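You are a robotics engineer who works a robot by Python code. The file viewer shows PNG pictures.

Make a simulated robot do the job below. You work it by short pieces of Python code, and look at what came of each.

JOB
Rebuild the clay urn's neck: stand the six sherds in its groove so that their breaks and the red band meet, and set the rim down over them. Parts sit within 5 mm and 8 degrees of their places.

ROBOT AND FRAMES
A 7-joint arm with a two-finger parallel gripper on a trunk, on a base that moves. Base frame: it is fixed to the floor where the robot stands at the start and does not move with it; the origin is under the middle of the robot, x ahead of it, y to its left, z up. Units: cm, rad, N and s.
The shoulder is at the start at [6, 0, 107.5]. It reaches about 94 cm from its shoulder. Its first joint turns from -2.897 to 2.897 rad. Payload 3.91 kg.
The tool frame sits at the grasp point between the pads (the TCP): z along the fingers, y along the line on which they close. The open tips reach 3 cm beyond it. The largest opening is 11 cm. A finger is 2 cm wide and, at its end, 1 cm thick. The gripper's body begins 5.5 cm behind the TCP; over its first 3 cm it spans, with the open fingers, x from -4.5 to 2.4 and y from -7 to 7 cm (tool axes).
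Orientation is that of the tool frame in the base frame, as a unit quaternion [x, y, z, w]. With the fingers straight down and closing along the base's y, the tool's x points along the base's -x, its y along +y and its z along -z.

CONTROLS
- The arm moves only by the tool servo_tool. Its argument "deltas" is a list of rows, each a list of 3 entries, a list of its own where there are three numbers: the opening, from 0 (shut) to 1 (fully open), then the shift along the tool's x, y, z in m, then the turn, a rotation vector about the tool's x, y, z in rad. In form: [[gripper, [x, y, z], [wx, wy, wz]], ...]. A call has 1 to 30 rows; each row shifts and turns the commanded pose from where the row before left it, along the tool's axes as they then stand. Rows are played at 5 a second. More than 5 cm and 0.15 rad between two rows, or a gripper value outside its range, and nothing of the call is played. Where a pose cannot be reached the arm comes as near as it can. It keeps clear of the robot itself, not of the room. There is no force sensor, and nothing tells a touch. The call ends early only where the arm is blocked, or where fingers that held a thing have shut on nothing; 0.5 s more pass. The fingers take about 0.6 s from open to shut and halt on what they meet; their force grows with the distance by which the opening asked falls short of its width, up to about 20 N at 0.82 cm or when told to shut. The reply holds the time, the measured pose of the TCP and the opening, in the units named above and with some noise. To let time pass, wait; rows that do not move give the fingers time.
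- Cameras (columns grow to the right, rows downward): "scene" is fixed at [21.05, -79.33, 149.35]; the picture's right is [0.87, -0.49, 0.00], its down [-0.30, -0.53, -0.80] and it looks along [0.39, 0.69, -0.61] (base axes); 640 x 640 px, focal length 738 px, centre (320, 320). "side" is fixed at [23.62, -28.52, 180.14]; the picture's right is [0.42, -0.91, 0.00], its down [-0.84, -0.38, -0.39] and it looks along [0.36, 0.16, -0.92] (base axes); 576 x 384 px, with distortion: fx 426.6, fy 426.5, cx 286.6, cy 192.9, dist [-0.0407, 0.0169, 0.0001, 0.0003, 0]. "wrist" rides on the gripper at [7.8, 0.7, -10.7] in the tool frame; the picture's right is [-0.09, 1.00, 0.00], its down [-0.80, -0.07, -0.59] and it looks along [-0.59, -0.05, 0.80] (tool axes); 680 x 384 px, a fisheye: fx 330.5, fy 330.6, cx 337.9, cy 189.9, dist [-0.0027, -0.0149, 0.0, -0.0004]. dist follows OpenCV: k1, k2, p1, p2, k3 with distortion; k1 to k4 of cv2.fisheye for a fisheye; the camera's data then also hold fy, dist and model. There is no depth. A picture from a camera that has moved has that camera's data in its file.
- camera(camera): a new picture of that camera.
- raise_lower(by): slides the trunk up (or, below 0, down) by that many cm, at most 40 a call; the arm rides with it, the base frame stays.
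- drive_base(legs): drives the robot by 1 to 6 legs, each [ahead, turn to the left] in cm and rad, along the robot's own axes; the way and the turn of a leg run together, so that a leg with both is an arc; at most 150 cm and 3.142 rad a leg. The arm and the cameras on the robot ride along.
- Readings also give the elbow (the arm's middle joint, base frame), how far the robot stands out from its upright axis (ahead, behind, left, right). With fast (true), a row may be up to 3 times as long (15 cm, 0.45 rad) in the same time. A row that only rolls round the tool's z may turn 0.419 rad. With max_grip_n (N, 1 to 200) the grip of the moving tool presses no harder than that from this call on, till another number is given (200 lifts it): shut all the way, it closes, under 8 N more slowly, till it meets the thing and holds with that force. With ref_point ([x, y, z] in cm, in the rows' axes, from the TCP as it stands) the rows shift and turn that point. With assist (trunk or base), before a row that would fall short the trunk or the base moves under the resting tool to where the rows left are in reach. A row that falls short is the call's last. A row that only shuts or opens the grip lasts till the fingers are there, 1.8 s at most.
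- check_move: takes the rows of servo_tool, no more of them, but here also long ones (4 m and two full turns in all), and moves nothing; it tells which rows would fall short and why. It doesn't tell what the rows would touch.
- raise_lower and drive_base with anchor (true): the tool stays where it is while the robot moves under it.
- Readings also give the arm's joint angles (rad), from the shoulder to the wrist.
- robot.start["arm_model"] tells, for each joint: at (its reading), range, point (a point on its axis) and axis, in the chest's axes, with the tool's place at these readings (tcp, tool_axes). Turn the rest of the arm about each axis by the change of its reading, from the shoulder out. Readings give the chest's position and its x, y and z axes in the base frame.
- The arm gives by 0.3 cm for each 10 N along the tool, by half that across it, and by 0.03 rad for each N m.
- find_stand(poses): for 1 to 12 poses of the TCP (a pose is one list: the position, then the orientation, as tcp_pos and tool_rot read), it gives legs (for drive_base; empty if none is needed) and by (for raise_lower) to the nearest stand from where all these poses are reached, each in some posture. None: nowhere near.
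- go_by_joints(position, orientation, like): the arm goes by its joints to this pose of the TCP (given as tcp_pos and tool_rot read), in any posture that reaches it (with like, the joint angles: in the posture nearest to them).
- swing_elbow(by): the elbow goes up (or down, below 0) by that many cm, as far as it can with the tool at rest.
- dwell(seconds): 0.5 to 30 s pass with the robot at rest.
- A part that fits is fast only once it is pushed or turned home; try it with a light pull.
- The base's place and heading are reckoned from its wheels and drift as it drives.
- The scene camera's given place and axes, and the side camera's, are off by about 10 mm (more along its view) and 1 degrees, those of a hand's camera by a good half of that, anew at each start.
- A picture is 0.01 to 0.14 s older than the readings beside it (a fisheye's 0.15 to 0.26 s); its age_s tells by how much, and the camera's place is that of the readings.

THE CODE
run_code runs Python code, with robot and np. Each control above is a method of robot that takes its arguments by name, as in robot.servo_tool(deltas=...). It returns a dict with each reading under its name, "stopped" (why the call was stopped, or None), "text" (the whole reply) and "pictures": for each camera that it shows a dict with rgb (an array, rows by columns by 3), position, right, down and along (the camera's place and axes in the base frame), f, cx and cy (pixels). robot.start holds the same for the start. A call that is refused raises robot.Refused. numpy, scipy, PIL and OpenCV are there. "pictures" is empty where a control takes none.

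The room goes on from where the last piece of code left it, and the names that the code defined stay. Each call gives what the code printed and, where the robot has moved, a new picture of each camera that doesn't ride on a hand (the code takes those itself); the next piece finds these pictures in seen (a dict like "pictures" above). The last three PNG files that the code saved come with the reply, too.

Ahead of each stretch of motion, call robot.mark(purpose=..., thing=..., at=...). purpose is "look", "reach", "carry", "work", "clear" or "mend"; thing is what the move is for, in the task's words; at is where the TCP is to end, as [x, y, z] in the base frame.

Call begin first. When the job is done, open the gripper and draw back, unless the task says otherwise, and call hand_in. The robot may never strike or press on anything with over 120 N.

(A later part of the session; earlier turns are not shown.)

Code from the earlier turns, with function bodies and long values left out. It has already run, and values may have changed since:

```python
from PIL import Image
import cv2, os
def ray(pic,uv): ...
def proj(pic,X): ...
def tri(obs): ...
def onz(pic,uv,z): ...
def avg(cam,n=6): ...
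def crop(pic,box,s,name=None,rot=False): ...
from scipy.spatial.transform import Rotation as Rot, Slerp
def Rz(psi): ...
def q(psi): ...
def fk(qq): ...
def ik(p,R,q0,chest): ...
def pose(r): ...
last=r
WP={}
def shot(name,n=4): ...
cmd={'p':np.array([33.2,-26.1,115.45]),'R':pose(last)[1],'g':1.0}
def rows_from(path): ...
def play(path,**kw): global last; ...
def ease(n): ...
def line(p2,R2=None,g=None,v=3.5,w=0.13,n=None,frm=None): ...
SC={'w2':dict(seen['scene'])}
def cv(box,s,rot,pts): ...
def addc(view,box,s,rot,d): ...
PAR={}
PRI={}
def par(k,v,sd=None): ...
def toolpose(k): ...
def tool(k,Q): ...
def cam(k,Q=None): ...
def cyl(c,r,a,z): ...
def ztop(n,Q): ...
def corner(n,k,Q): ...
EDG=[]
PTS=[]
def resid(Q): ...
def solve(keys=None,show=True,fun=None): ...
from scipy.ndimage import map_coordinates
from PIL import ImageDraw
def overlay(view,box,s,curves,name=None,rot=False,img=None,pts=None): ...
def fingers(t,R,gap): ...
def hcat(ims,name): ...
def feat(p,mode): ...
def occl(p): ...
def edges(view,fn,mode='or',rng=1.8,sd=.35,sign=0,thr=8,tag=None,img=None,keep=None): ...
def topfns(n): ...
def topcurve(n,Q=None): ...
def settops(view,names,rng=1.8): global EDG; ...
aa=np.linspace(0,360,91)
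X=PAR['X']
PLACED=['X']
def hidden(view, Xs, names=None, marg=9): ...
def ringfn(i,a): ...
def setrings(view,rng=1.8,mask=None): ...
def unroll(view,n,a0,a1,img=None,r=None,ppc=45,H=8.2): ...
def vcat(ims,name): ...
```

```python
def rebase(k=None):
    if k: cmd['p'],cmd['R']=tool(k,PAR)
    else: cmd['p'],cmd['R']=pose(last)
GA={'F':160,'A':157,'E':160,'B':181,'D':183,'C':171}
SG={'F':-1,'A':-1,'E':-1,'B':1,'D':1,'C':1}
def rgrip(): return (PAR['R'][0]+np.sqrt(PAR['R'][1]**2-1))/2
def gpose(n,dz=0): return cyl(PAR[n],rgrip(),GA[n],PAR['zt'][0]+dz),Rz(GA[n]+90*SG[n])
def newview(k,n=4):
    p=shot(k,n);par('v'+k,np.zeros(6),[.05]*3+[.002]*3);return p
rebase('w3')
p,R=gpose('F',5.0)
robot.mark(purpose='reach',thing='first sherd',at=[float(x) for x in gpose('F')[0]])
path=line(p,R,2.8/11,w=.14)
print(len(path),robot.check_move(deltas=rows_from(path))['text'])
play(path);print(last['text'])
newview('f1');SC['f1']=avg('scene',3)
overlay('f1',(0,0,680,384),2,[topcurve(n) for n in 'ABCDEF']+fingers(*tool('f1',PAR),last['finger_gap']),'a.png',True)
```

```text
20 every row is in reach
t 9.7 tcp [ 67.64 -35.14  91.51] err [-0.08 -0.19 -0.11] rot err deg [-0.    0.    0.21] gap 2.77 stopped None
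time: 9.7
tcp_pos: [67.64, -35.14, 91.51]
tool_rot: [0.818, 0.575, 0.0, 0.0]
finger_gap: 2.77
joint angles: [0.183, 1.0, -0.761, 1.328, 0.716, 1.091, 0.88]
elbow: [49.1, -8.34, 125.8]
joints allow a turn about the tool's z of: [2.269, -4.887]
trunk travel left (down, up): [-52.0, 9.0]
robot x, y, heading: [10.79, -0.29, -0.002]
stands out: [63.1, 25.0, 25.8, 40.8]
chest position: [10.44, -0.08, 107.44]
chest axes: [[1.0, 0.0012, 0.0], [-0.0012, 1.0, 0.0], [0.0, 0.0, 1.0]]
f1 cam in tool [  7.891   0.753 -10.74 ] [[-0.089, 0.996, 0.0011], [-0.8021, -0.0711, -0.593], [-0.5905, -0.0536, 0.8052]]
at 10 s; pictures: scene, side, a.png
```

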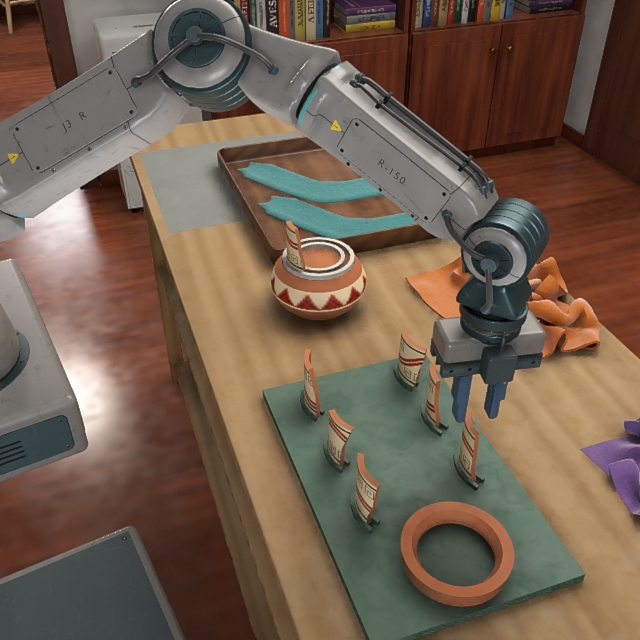

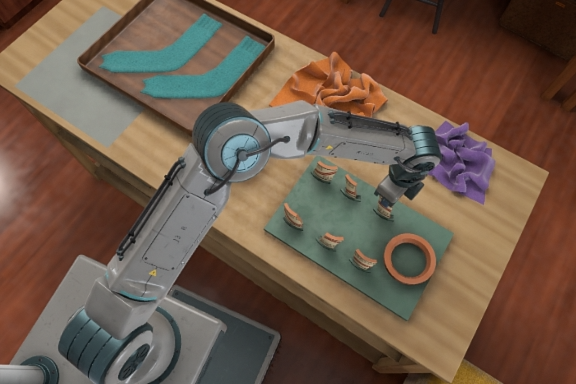

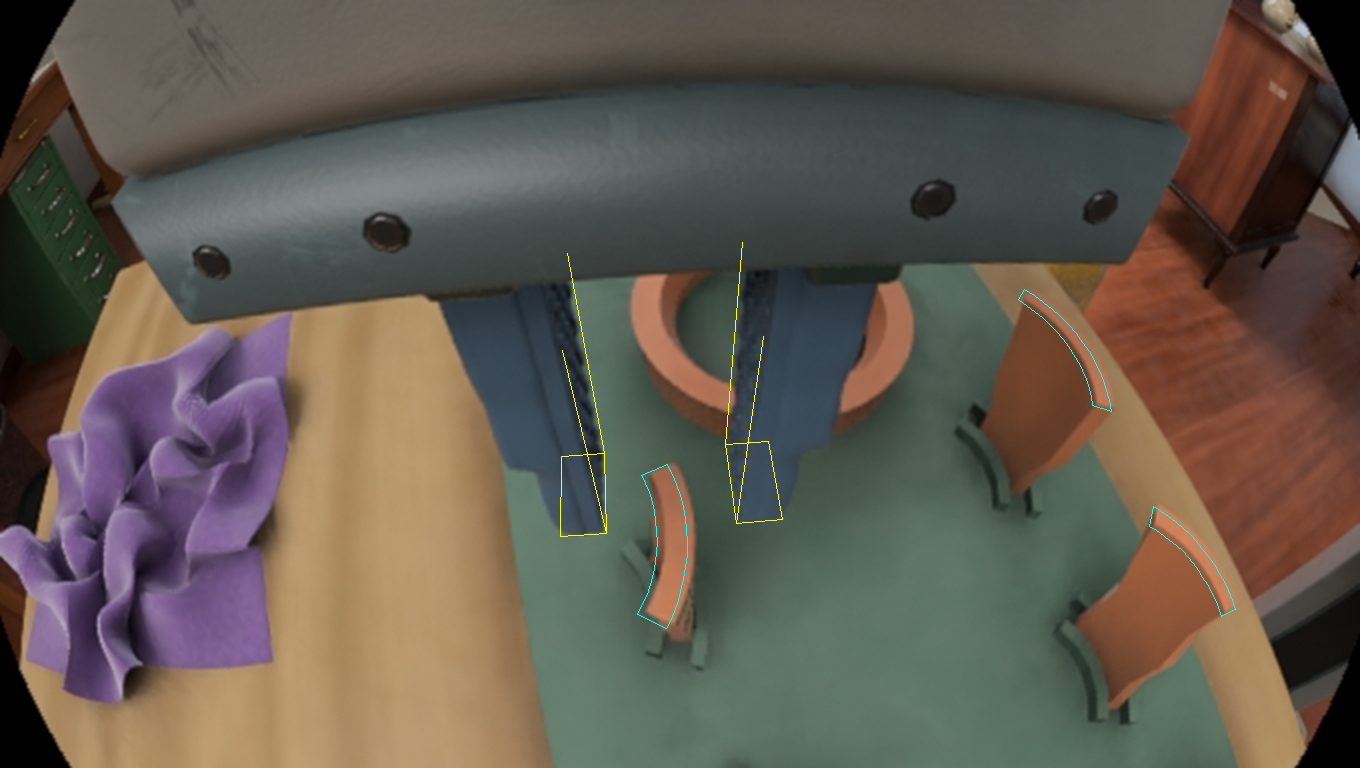

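```python
import time
t0=time.time()
def viewres(view):
    def f(Q):
        c=cam(view,Q);res=[((proj(c,e[1](Q))-e[2])*e[3]).sum(1)/e[4] for e in EDG if e[0]==view]
        res.append(Q['v'+view]/np.array([.3]*3+[.004]*3));return np.concatenate(res)
    return f
for rng in (5,3):
    settops('f1','FBC',rng);solve(['vf1'],fun=viewres('f1'))
for it in range(2):
    settops('f1','FBC');solve(show=it==1)
print(time.time()-t0)
overlay('f1',(270,40,410,190),7,[topcurve(n) for n in 'F']+fingers(*tool('f1',PAR),last['finger_gap']),'a.png',True)
overlay('S',(435,370,515,450),10,[topcurve('F')]+fingers(*tool('f1',PAR),2.77),'b.png',img=SC['f1'])
```

```text
rms 3.826 96
vf1 [ 0.162 -0.03  -0.041  0.    -0.001  0.   ] +- [0.011 0.024 0.042 0.002 0.003 0.001]
rms 0.708 92
vf1 [ 0.186 -0.01  -0.003 -0.    -0.002  0.001] +- [0.01  0.028 0.043 0.002 0.003 0.001]
rms 0.567 1391
rms 0.568 1391
mount [-0.838 -0.583  0.907 -0.005 -0.009 -0.003] +- [0.069 0.042 0.158 0.002 0.002 0.003]
cS [ 0.836 -0.623 -0.348  0.002 -0.001 -0.003] +- [0.219 0.202 0.281 0.001 0.002 0.003]
cD [ 0.792 -0.284 -1.063  0.003  0.005 -0.016] +- [0.417 0.406 0.424 0.004 0.005 0.004]
vw1 [ 0.02   0.008  0.005  0.001 -0.001 -0.001] +- [0.051 0.047 0.047 0.002 0.002 0.001]
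vw2 [-0.015 -0.001 -0.007  0.     0.001 -0.   ] +- [0.043 0.039 0.039 0.002 0.002 0.001]
vw3 [-0.029  0.006 -0.003 -0.001  0.     0.001] +- [0.043 0.039 0.033 0.002 0.002 0.001]
R [4.992 4.267] +- [0.038 0.038]
zt [86.775] +- [0.152]
zu [93.81] +- [0.17]
A [ 60.69  -16.864 129.491 179.712] +- [0.079 0.066 0.365 0.361]
B [ 59.073 -26.178 161.181 212.528] +- [0.061 0.046 0.345 0.341]
C [ 57.443 -35.447 138.179 203.31 ] +- [0.056 0.043 0.368 0.436]
D [ 75.047 -18.345 154.245 215.355] +- [0.094 0.094 0.516 0.473]
E [ 73.482 -27.184 132.395 175.693] +- [0.077 0.085 0.553 0.517]
F [ 71.865 -36.469 129.504 180.752] +- [0.07  0.076 0.348 0.351]
X [ 69.997   5.991 162.551 196.893] +- [0.155 0.149 1.203 1.059]
fing [0.982 5.557 2.984] +- [0.029 0.055 0.101]
gr [3.533 4.198 4.994 5.682] +- [0.017 0.019 0.022 0.023]
gz [87.008 87.011] +- [0.162 0.162]
vf1 [ 0.02  -0.013  0.005  0.    -0.     0.   ] +- [0.053 0.047 0.039 0.002 0.002 0.001]
17.50364851951599
at 10 s; pictures: a.png, b.png
```

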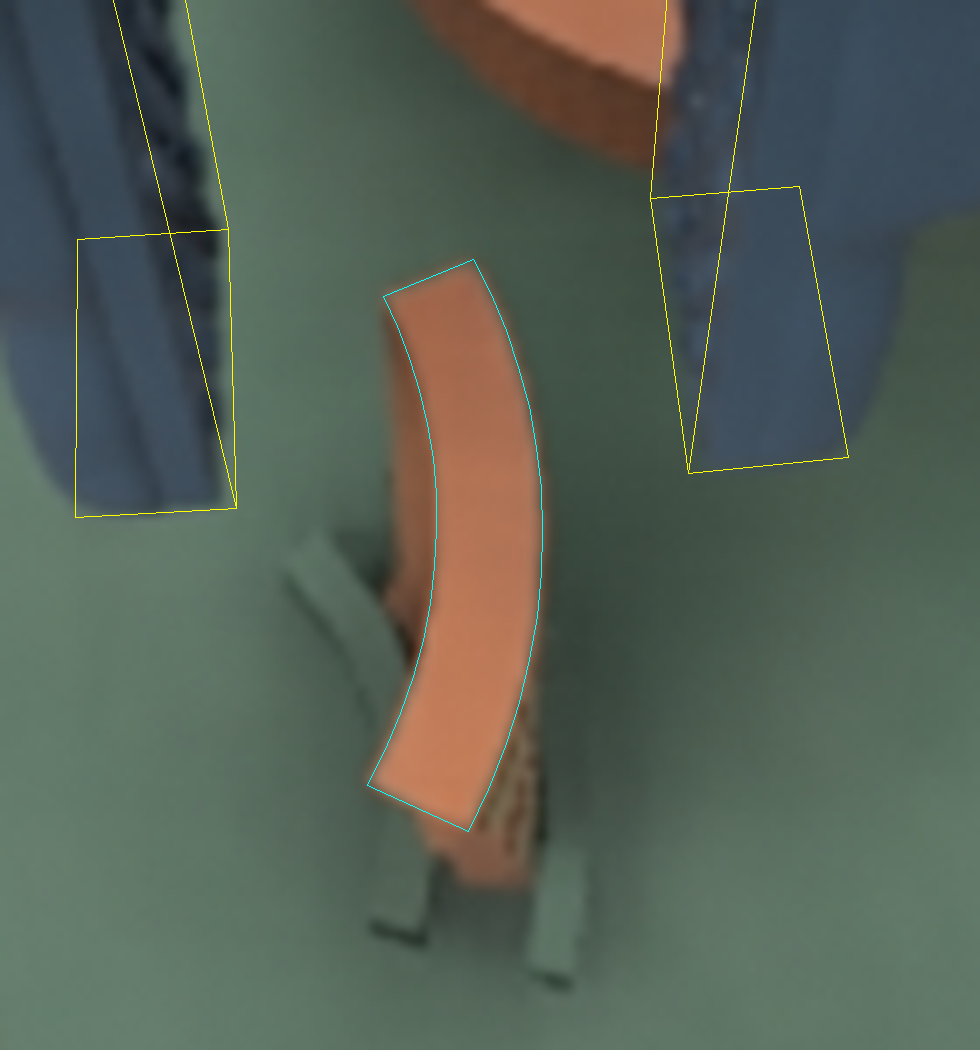

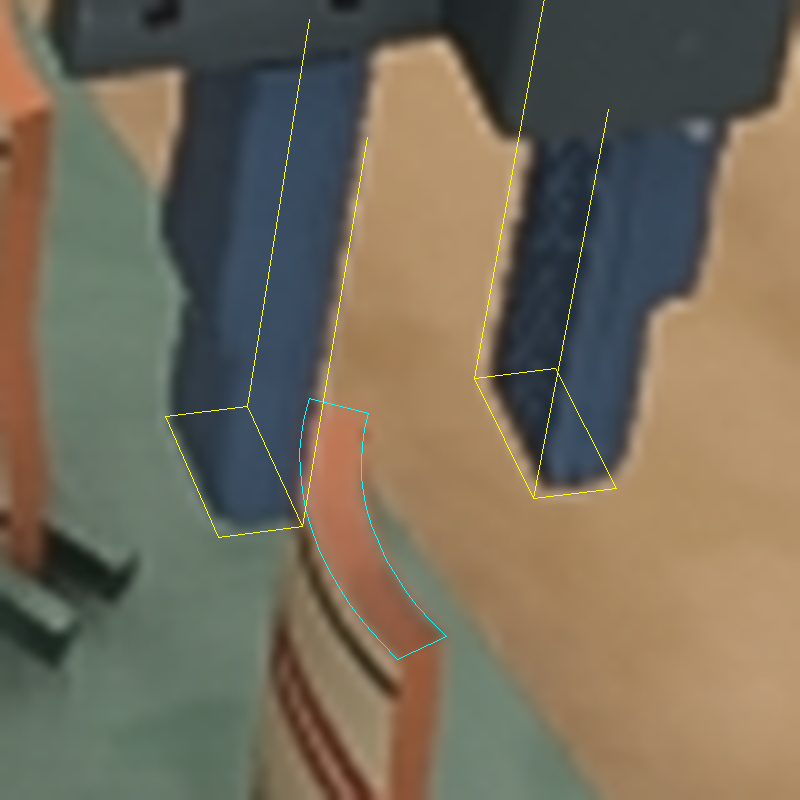

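```python
PRI['fing']=(np.array([1,5.55,3.]),np.array([.05,.15,.1]))
uv=np.array(list(cv((270,40,410,190),7,True,dict(enumerate([(224,506),(216,232),(702,472),(663,198)]))).values()))
SGN=np.array([[1,1,1],[-1,1,1],[1,-1,1],[-1,-1,1]])
PTS.append(('T',lambda Q:SGN*(Q['fing']-[0,5.5-1.39,0]),uv,.7))
def fpts(k,gap,idx):
    def f(Q):
        t,R=tool(k,Q);return (SGN[idx]*(Q['fing']-[0,5.5-gap/2,0]))@R.T+t
    return f
PTS.append(('S',fpts('f1',2.78,[0,1,3]),np.array(list(cv((435,370,515,450),10,False,dict(enumerate([(490,375),(545,489),(297,521)]))).values())),.7))
PTS.append(('S',fpts('w2',11,[0,1]),np.array(list(cv((215,300,315,410),7,False,dict(enumerate([(113,266),(224,230)]))).values())),.8))
PTS.append(('S',fpts('w3',11,[0,1]),np.array(list(cv((305,290,405,400),7,False,dict(enumerate([(140,260),(247,238)]))).values())),.8))
solve(show=['mount','fing','R','zt','zu','F','X','cS'])
rebase('f1');p,R=gpose('F',0);print(cmd['p'],p)
play(line(p,R,v=2))
newview('f2',2)
overlay('f2',(240,60,440,260),5,[topcurve('F')]+fingers(*tool('f2',PAR),2.95),'a.png',True)
robot.mark(purpose='reach',thing='first sherd',at=[float(x) for x in p])
play([(cmd['p'],cmd['R'],0.)],max_grip_n=12)
newview('f3',3)
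overlay('f3',(240,60,440,260),5,[topcurve('F')]+fingers(*tool('f3',PAR),last['finger_gap']+.17),'b.png',True)
```

```text
rms 0.567 1413
mount [-0.814 -0.595  0.855 -0.006 -0.009 -0.003] +- [0.036 0.031 0.114 0.002 0.002 0.002]
cS [ 0.767 -0.723 -0.215  0.002 -0.001 -0.003] +- [0.199 0.178 0.215 0.001 0.001 0.003]
R [5.003 4.277] +- [0.038 0.037]
zt [86.783] +- [0.115]
zu [93.837] +- [0.135]
F [ 71.889 -36.473 129.506 180.808] +- [0.069 0.062 0.32  0.331]
X [ 70.001   6.063 162.597 196.923] +- [0.118 0.125 1.198 1.054]
fing [0.989 5.583 2.985] +- [0.015 0.017 0.1  ]
[ 67.67284315 -35.07920208  91.49091073] [ 67.58431789 -34.90636515  86.78308217]
t 10.9 tcp [ 67.55 -34.99  86.93] err [-0.03 -0.08  0.15] rot err deg [ 0.16 -0.03 -0.36] gap 2.77 stopped None
f2 cam in tool [  7.793   0.676 -10.959] [[-0.0874, 0.9963, -0.0007], [-0.8012, -0.0706, -0.5942], [-0.592, -0.0513, 0.8043]]
t 11.8 tcp [ 67.53 -35.07  87.02] err [-0.05 -0.16  0.24] rot err deg [ 0.09  0.07 -0.36] gap 0.81 stopped None
f3 cam in tool [  7.941   0.623 -10.912] [[-0.0876, 0.9962, -0.0012], [-0.8016, -0.0713, -0.5936], [-0.5913, -0.051, 0.8048]]
at 12 s; pictures: scene, side, a.png, b.png
```

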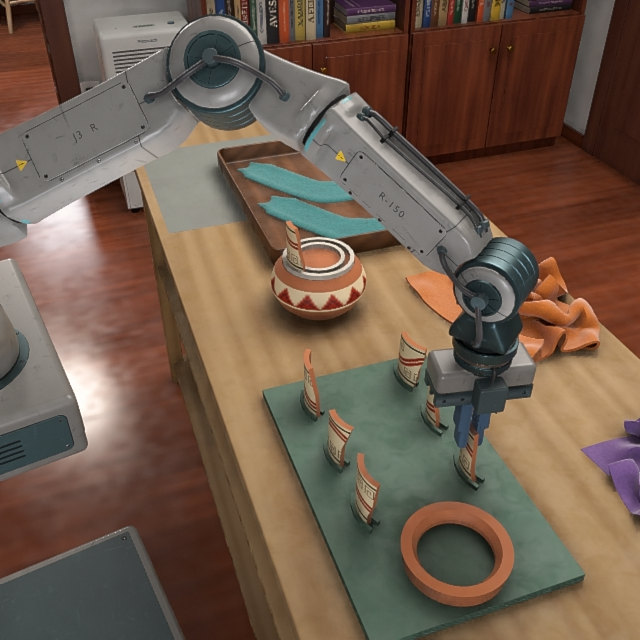

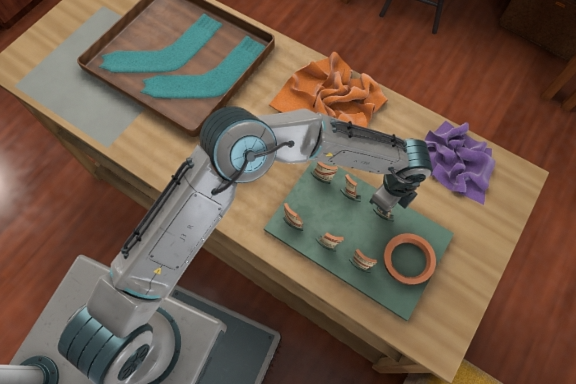

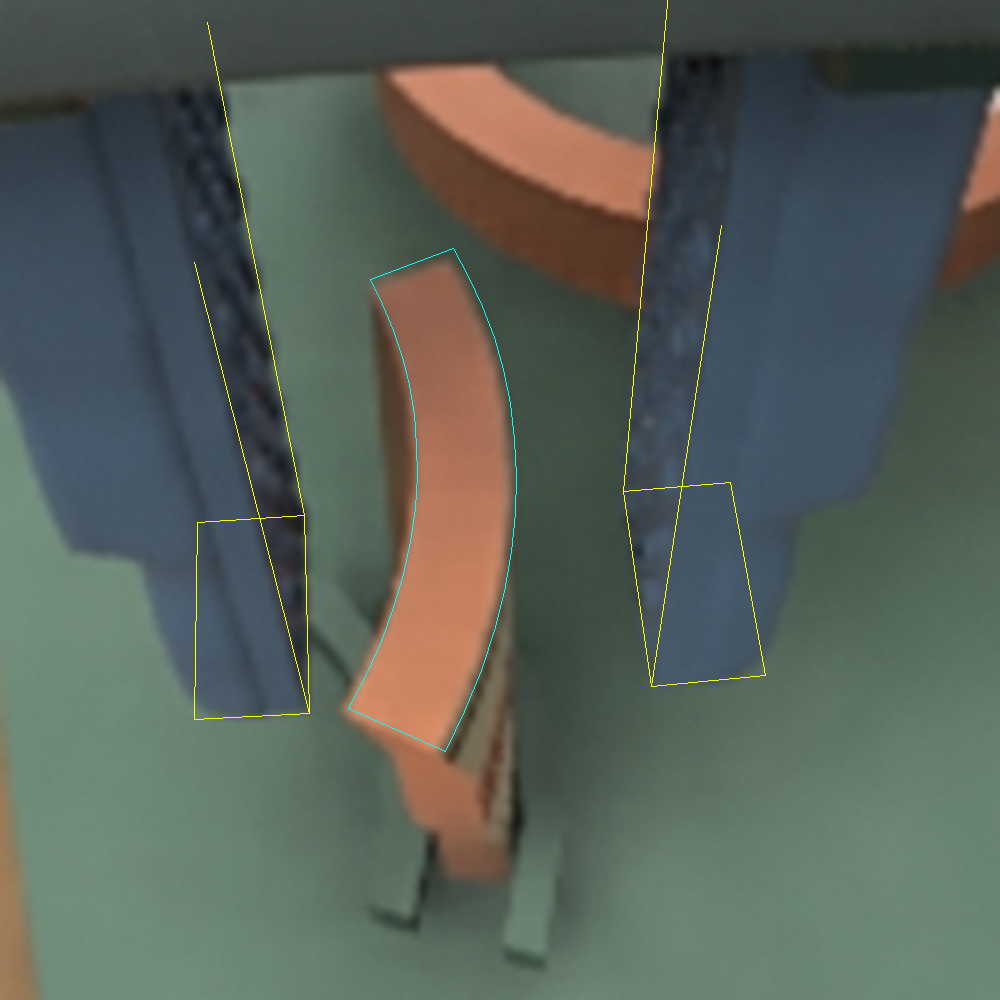

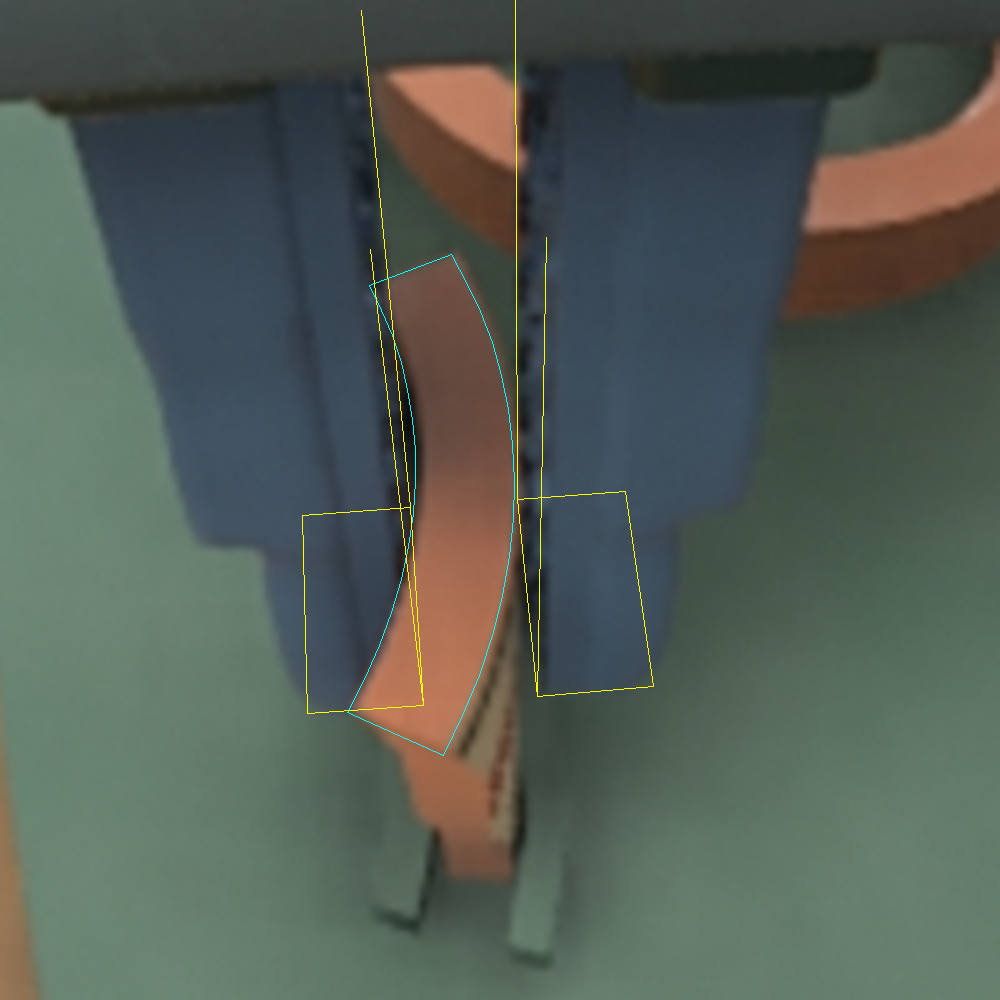

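```python
for rng in (4,2):
    settops('f2','F',rng);solve(['vf2'],fun=viewres('f2'),show=False)
settops('f2','FBC');solve(show=['mount','R','zt','zu','F','X','vf2','gr'])
UP=np.array([1,-1,-1.])
def width(n,Q=None): return WID[n]
WID={n:PAR[n][3]-PAR[n][2] for n in 'XABCDEF'};print(WID,sum(WID.values()))
HELD={}
def heldpts(h,r,u,n,dz=0): return cyl(h,r,h[3]+WID[n]*np.asarray(u),h[2]+dz)*UP
def fitheld(n,view,z0,zsd=.04,name=None):
    psi=GA[n]+90*SG[n]
    h0=np.array([0,SG[n]*rgrip(),z0,PAR[n][2]-psi]);PAR['h']=HELD.get(n,h0).copy()
    u=np.linspace(.06,.94,24);w=np.linspace(.2,.8,5);Ro,Ri=PAR['R']
    fns=[lambda Q:heldpts(Q['h'],Ro,u,n),lambda Q:heldpts(Q['h'],Ri,u,n),lambda Q:heldpts(Q['h'],Ri+(Ro-Ri)*w,0,n),lambda Q:heldpts(Q['h'],Ri+(Ro-Ri)*w,1,n)]
    global occl
    oc=occl;occl=lambda p:np.zeros(p['rgb'].shape[:2])
    try:
        for rng in (4,2.5,2):
            E=[edges('T',f,m,rng,img=WP[view],thr=3,sd=.5) for f,m in zip(fns,('rg','or','or','or'))];E=[e for e in E if e];c=cam('T')
            solve(['h'],show=False,fun=lambda Q:np.concatenate([((proj(c,e[1](Q))-e[2])*e[3]).sum(1)/e[4] for e in E]+[(Q['h']-h0)/[.1,.1,zsd,3]]))
    finally: occl=oc
    h=HELD[n]=PAR.pop('h');print('held',n,h.round(3),'expected',h0.round(3))
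    u=np.linspace(0,1,15)
    if name: overlay('T',(290,70,400,220),7,[np.r_[heldpts(h,Ro,u,n),heldpts(h,Ri,u[::-1],n),heldpts(h,Ro,u[:1],n)]],name,True,img=WP[view],pts=np.concatenate([e[2] for e in E]))
ZH={'F':PAR['zt'][0]-tool('f2',PAR)[0][2]}
fitheld('F','f3',ZH['F'],name='a.png')
def targets():
    g=(360-sum(WID.values()))/7;a=PAR['X'][3];T={}
    for n in 'FAECDB': T[n]=a+g;a=T[n]+WID[n]
    return T
TG=targets();print(TG)
def ppose(n,dz=0,da=0,dr=0):
    h=HELD[n];psi=TG[n]+da-h[3];R=Rz(psi)
    p=np.array([PAR['X'][0],PAR['X'][1],PAR['zu'][0]+dz])-R@(h[:3]*UP)
    return p+cyl([0,0],dr,psi-90*SG[n],0),R
def blend(segs,g=None):
    # segs: (t0,t1,dp,drotvec), eased and overlapping; g: (t0,t1,opening)
    N=int(np.ceil(max(s[1] for s in segs)));out=[]
    e=lambda t,a,b:(1-np.cos(np.pi*np.clip((t-a)/(b-a),0,1)))/2
    for t in range(1,N+1):
        p=cmd['p'].copy();R=cmd['R']
        for a,b,dp,rv in segs:
            p=p+np.array(dp)*e(t,a,b)
            if rv is not None: R=Rot.from_rotvec(np.array(rv)*e(t,a,b)).as_matrix()@R
        out.append((p,R,cmd['g'] if g is None else cmd['g']+(g[2]-cmd['g'])*e(t,g[0],g[1])))
    return out
def yaw(R): return np.degrees(np.arctan2(R[1,0],R[0,0]))%360
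def arc(p2,R2,zc,tl=7,ov=2,td=5,ov2=3,g=None):
    p=cmd['p'];dy=np.radians(yaw(R2)-yaw(cmd['R']))
    rest=Rot.from_matrix(R2@(Rot.from_rotvec([0,0,dy]).as_matrix()@cmd['R']).T).as_rotvec()
    dxy=np.r_[(p2-p)[:2],0];n=max(4,int(np.ceil(np.pi/2*max(np.linalg.norm(dxy)/4.2,abs(dy)/.143))))
    a=tl-ov;b=a+n
    return blend([(0,tl,[0,0,zc-p[2]],None),(a,b,dxy,[0,0,dy]),(a,b,[0,0,0],rest),(b-ov2,b-ov2+td,[0,0,p2[2]-zc],None)],None if g is None else (a,b,g))
p,R=ppose('F',2.6,4)
path=arc(p,R,98.5)
for x in path: print(x[0].round(1),round(yaw(x[1])))
print(robot.check_move(deltas=rows_from(path))['text'])
```

```text
rms 0.913 35
rms 0.902 35
rms 0.575 1491
mount [-0.804 -0.594  0.838 -0.006 -0.008 -0.004] +- [0.034 0.03  0.113 0.002 0.001 0.002]
R [5.003 4.277] +- [0.036 0.035]
zt [86.749] +- [0.113]
zu [93.81] +- [0.134]
F [ 71.914 -36.498 129.362 180.73 ] +- [0.058 0.052 0.284 0.282]
X [ 70.038   6.117 162.448 196.832] +- [0.112 0.121 1.176 1.042]
gr [3.546 4.214 5.012 5.703] +- [0.016 0.018 0.02  0.02 ]
vf2 [-0.011  0.005  0.083 -0.     0.001  0.006] +- [0.041 0.037 0.047 0.002 0.002 0.002]
{'X': np.float64(34.384326929539554), 'A': np.float64(50.28470059980225), 'B': np.float64(51.38745580881425), 'C': np.float64(65.26013495152745), 'D': np.float64(61.202669644562064), 'E': np.float64(43.363705299471064), 'F': np.float64(51.36767870332332)} 357.2506719370399
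rms 0.707 60
rms 0.686 60
rms 0.52 59
held F [ 0.057 -4.604 -0.324 59.697] expected [ 0.    -4.58  -0.345 59.362]
{'F': np.float64(197.2248806924994), 'A': np.float64(248.98532054767415), 'E': np.float64(299.6627822993279), 'C': np.float64(343.4192487506504), 'D': np.float64(409.0721448540293), 'B': np.float64(470.6675756504428)}
[ 67.6 -34.9  87.4] 70
[ 67.6 -34.9  89. ] 70
[ 67.6 -34.9  91.3] 70
[ 67.6 -34.9  93.9] 70
[ 67.6 -34.9  96.3] 70
[ 67.6 -34.4  97.9] 71
[ 67.6 -33.1  98.5] 74
[ 67.5 -30.8  98.5] 78
[ 67.5 -27.9  98.5] 83
[ 67.5 -24.3  98.5] 90
[ 67.4 -20.4  98.5] 98
[ 67.4 -16.2  98.5] 106
[ 67.4 -12.1  98.5] 114
[67.3 -8.1 98.5] 121
[67.3 -4.6 98.5] 128
[67.3 -1.6 98.5] 134
[67.2  0.6 98.3] 138
[67.2  2.  97.9] 141
[67.2  2.5 97.3] 142
[67.2  2.5 96.9] 142
[67.2  2.5 96.7] 142
every row is in reach
at 12 s; pictures: scene, side, a.png
```

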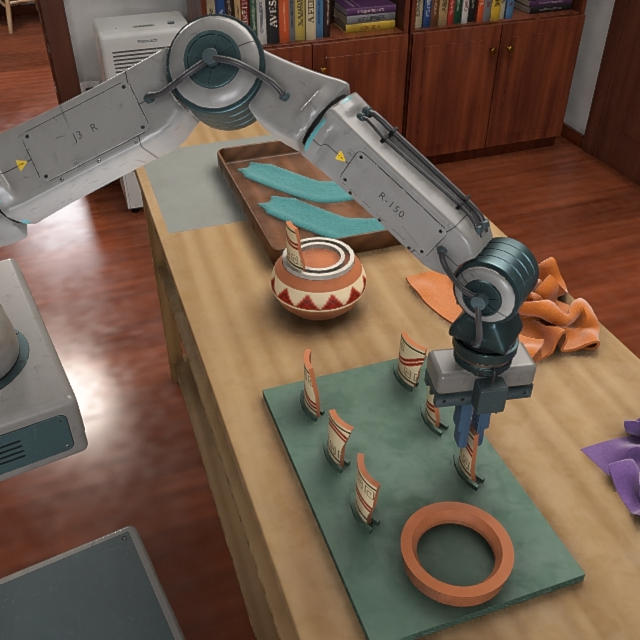

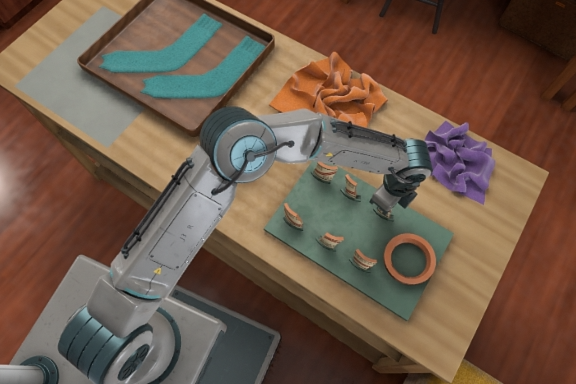

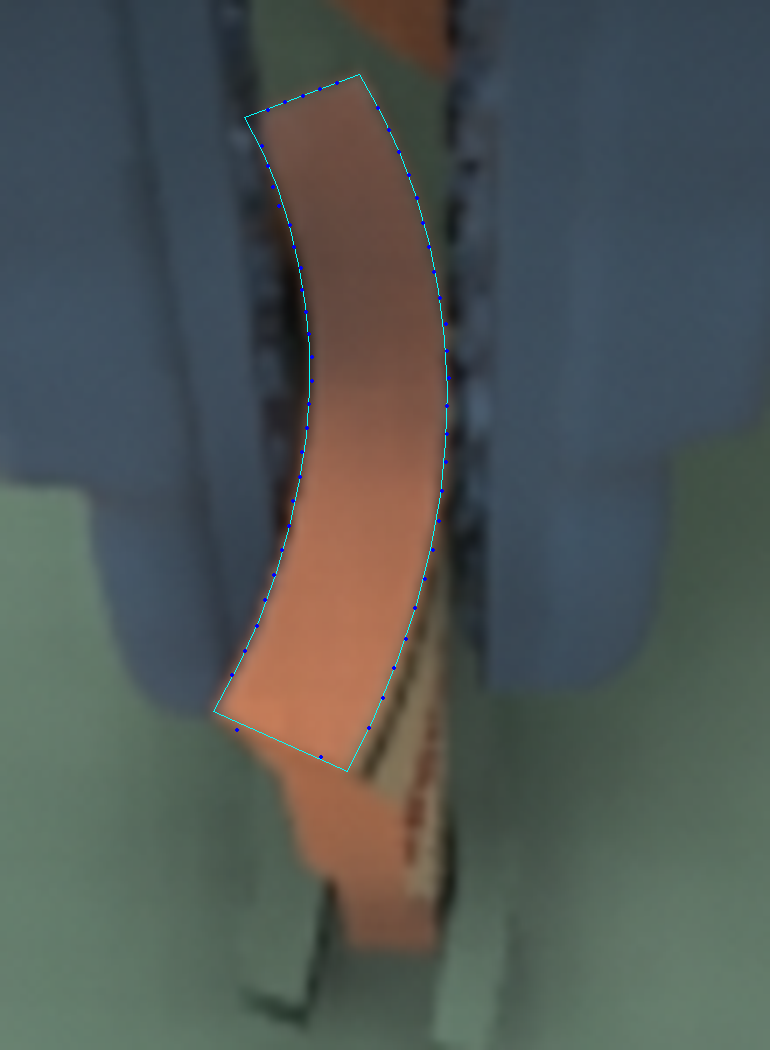

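```python
robot.mark(purpose='carry',thing='first sherd',at=[float(x) for x in ppose('F')[0]])
play(path)
newview('f4');SC['f4']=avg('scene',3)
def heldworld(n,k,dzs=(0,)):
    t,R=tool(k,PAR);h=HELD[n];u=np.linspace(0,1,15);Ro,Ri=PAR['R']
    return [(np.r_[heldpts(h,Ro,u,n,d),heldpts(h,Ri,u[::-1],n,d),heldpts(h,Ro,u[:1],n,d)]@R.T+t,(255,0,255)) for d in dzs]
def ringcurves(): return [ringfn(i,aa)(PAR) for i in range(4)]
overlay('f4',(200,0,500,250),4,[topcurve('X')]+ringcurves()+heldworld('F','f4'),'a.png',True)
overlay('S',(265,180,365,290),9,[topcurve('X')]+heldworld('F','f4',(0,-7.8)),'b.png',img=SC['f4'])
```

```text
t 16.4 tcp [67.23  2.35 97.13] err [ 0.01 -0.13  0.4 ] rot err deg [ 0.11 -0.04 -0.17] gap 0.81 stopped None
f4 cam in tool [  7.717   0.808 -10.723] [[-0.0882, 0.9961, -0.0009], [-0.8002, -0.0714, -0.5954], [-0.5931, -0.0518, 0.8034]]
at 16 s; pictures: scene, side, a.png, b.png
```

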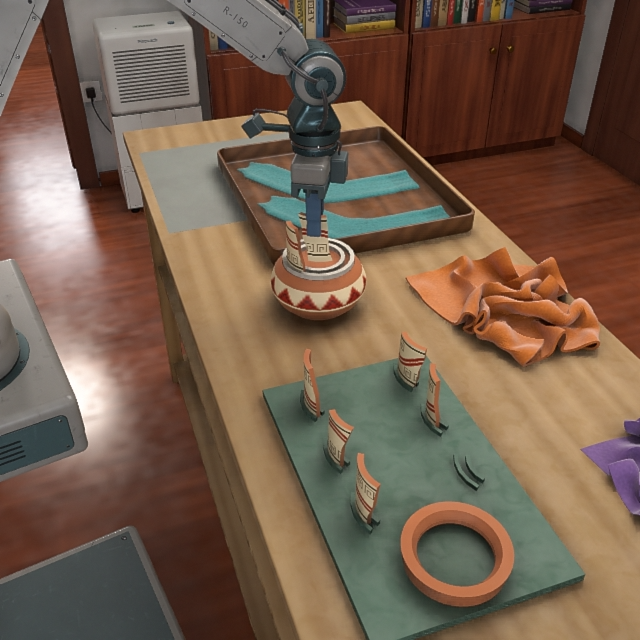

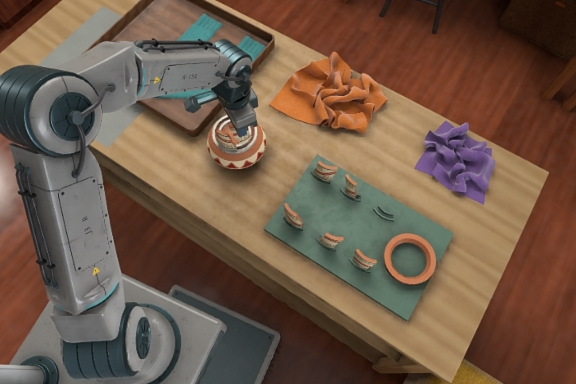

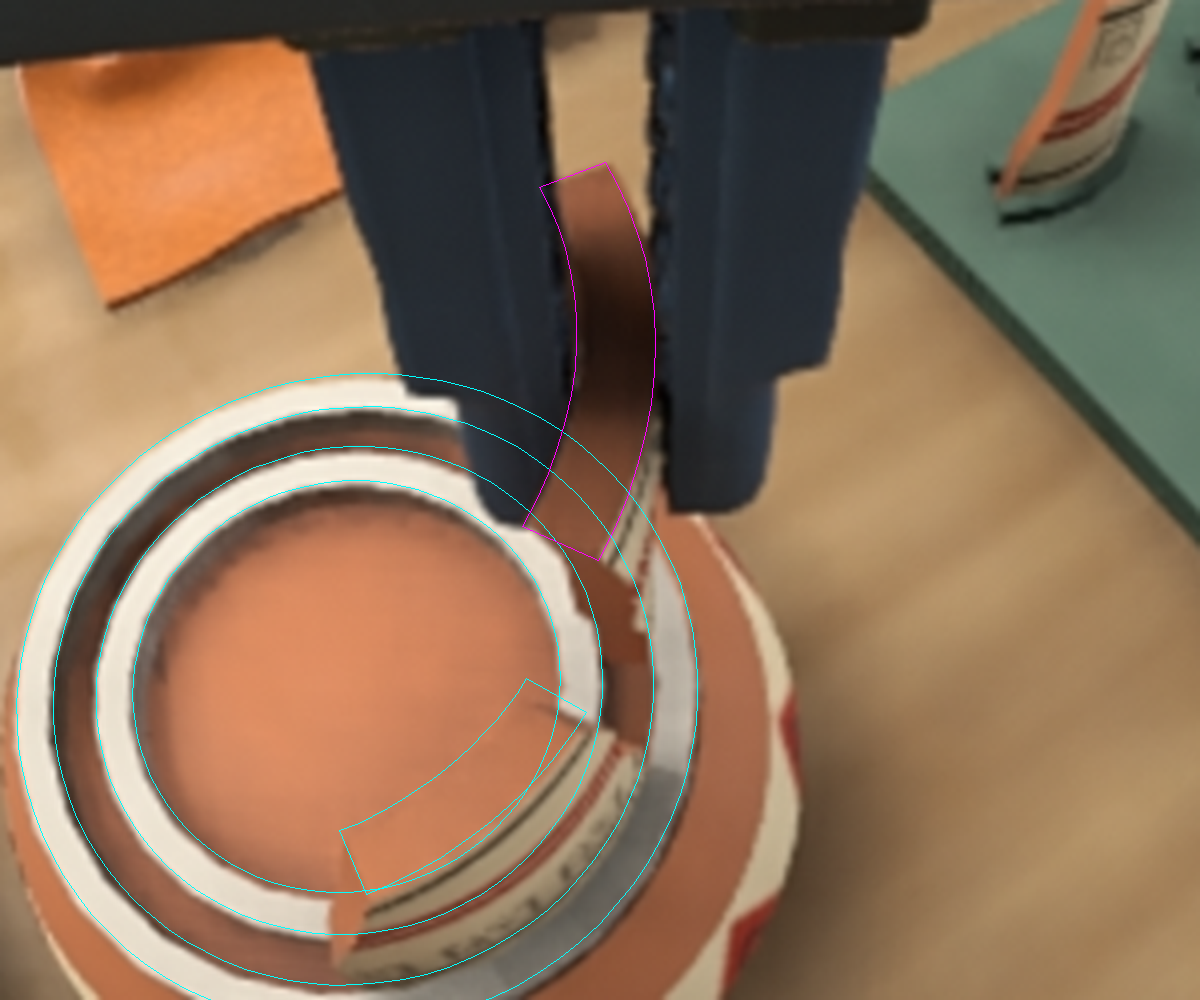

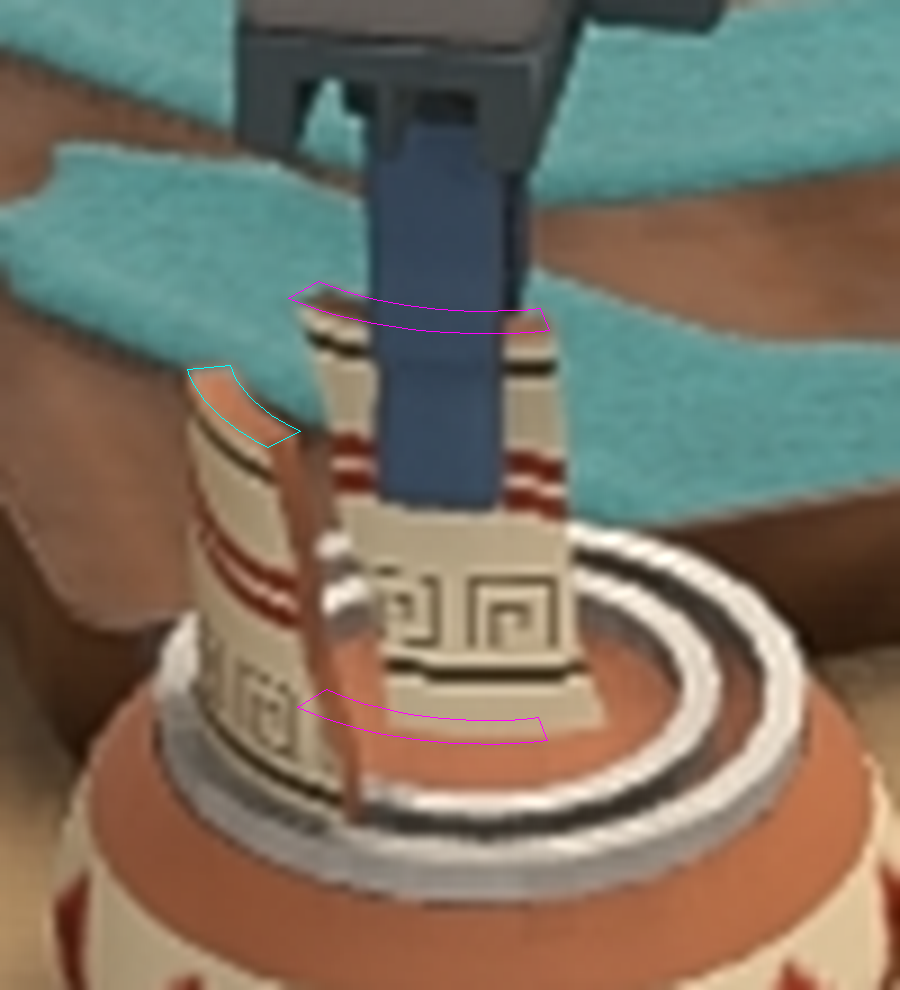

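```python
par('bl',[.52,6.3],.2)
_feat=feat
def ridge(view,fn,rng=2,sd=.3,tag=None,img=None,thr=12):
    c=cam(view);p=img if img is not None else c;uv=proj(c,fn(PAR));t=np.gradient(uv,axis=0);t/=np.linalg.norm(t,axis=1,keepdims=True)+1e-9;nr=np.stack([-t[:,1],t[:,0]],1)
    s=np.arange(-rng-1.3,rng+1.31,.1);f=feat(p,'rgb')[0];oc=occl(p);H,Wd=oc.shape;pr=0
    for dt in (-1,0,1):
        q_=uv[:,None]+nr[:,None]*s[None,:,None]+t[:,None]*dt;pr=pr+map_coordinates(f,[q_[...,1],q_[...,0]],order=1,mode='nearest')/3
    G=np.maximum((pr[:,26:]+pr[:,:-26])/2-pr[:,13:-13],0);ss=s[13:-13];i=G.argmax(1);mx=G.max(1)
    w=np.maximum(G-.5*mx[:,None],0)*(np.abs(ss[None]-ss[i][:,None])<1.2);off=(w*ss).sum(1)/(w.sum(1)+1e-9)
    ok=(mx>thr)&(i>1)&(i<len(ss)-2)&(uv[:,0]>4)&(uv[:,0]<Wd-5)&(uv[:,1]>4)&(uv[:,1]<H-5)
    ok&=oc[np.clip(uv[:,1].round().astype(int),0,H-1),np.clip(uv[:,0].round().astype(int),0,Wd-1)]==0
    if ok.sum()<1: return None
    sp=np.median(np.linalg.norm(np.diff(uv,axis=0),axis=1))
    return (view,(lambda Q,fn=fn,ok=ok:fn(Q)[ok]),(uv+nr*off[:,None])[ok],nr[ok],sd*max(1,np.sqrt(3/sp)),tag)
LOW={'X':(165,210),'A':(145,195),'B':(154,194),'C':(152,186),'D':(147,200),'E':(155,183),'F':(150,186)}
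def setlines(view,names,which=(0,1)):
    for n in names:
        EDG[:]=[e for e in EDG if e[5]!=(view,n+'l')]
        for j in which:
            a=np.linspace(PAR[n][2]+5,PAR[n][3]-3,10) if j==0 else np.linspace(*LOW[n],10)
            d=cam(view)['position']-cyl(PAR[n],5,a,ztop(n,PAR));d/=np.linalg.norm(d,axis=1,keepdims=True)
            a=a[(d*cyl([0,0],1,a,0)).sum(1)>.25]
            if len(a)<3: continue
            e=ridge(view,lambda Q,n=n,a=a,j=j:cyl(Q[n],Q['R'][0],a,ztop(n,Q)-Q['bl'][j]),tag=(view,n+'l'))
            if e: EDG.append(e)
hm=lambda uv:~((uv[:,0]>330)&(uv[:,0]<375)&(uv[:,1]>78))
for rng in (3,2):
    setrings('f4',rng,hm);solve(['vf4'],fun=viewres('f4'))
setlines('f4','X',(0,));setlines('S','XABCDEF');setlines('w3','DEF');setlines('w2','AB')
solve(show=['mount','R','zt','zu','X','vf4','gr','gz','bl'])
overlay('f4',(325,0,435,90),11,[topcurve('X')],'a.png',True)
crop(WP['f4'],(325,0,435,90),11,'b.png',True)
overlay('f4',(310,0,510,170),6,ringcurves(),'c.png',True,pts=np.concatenate([e[2] for e in EDG if e[0]=='f4']))
```

```text
rms 1.058 110
vf4 [ 0.085 -0.064 -0.021 -0.002  0.001  0.   ] +- [0.042 0.042 0.032 0.004 0.003 0.004]
rms 1.1 108
vf4 [ 0.085 -0.064 -0.018 -0.002  0.001 -0.   ] +- [0.043 0.043 0.033 0.004 0.004 0.004]
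rms 0.585 1788
mount [-0.792 -0.596  0.832 -0.005 -0.009 -0.005] +- [0.032 0.027 0.111 0.001 0.001 0.002]
R [4.997 4.272] +- [0.03 0.03]
zt [86.757] +- [0.112]
zu [93.789] +- [0.123]
X [ 69.976   6.17  162.129 196.739] +- [0.065 0.062 1.007 0.979]
gr [3.56  4.199 5.035 5.7  ] +- [0.009 0.01  0.012 0.013]
gz [86.99  86.998] +- [0.116 0.116]
vf4 [ 0.018 -0.015 -0.001 -0.001  0.    -0.   ] +- [0.047 0.048 0.04  0.002 0.002 0.002]
bl [0.502 6.351] +- [0.008 0.018]
at 16 s; pictures: a.png, b.png, c.png
```

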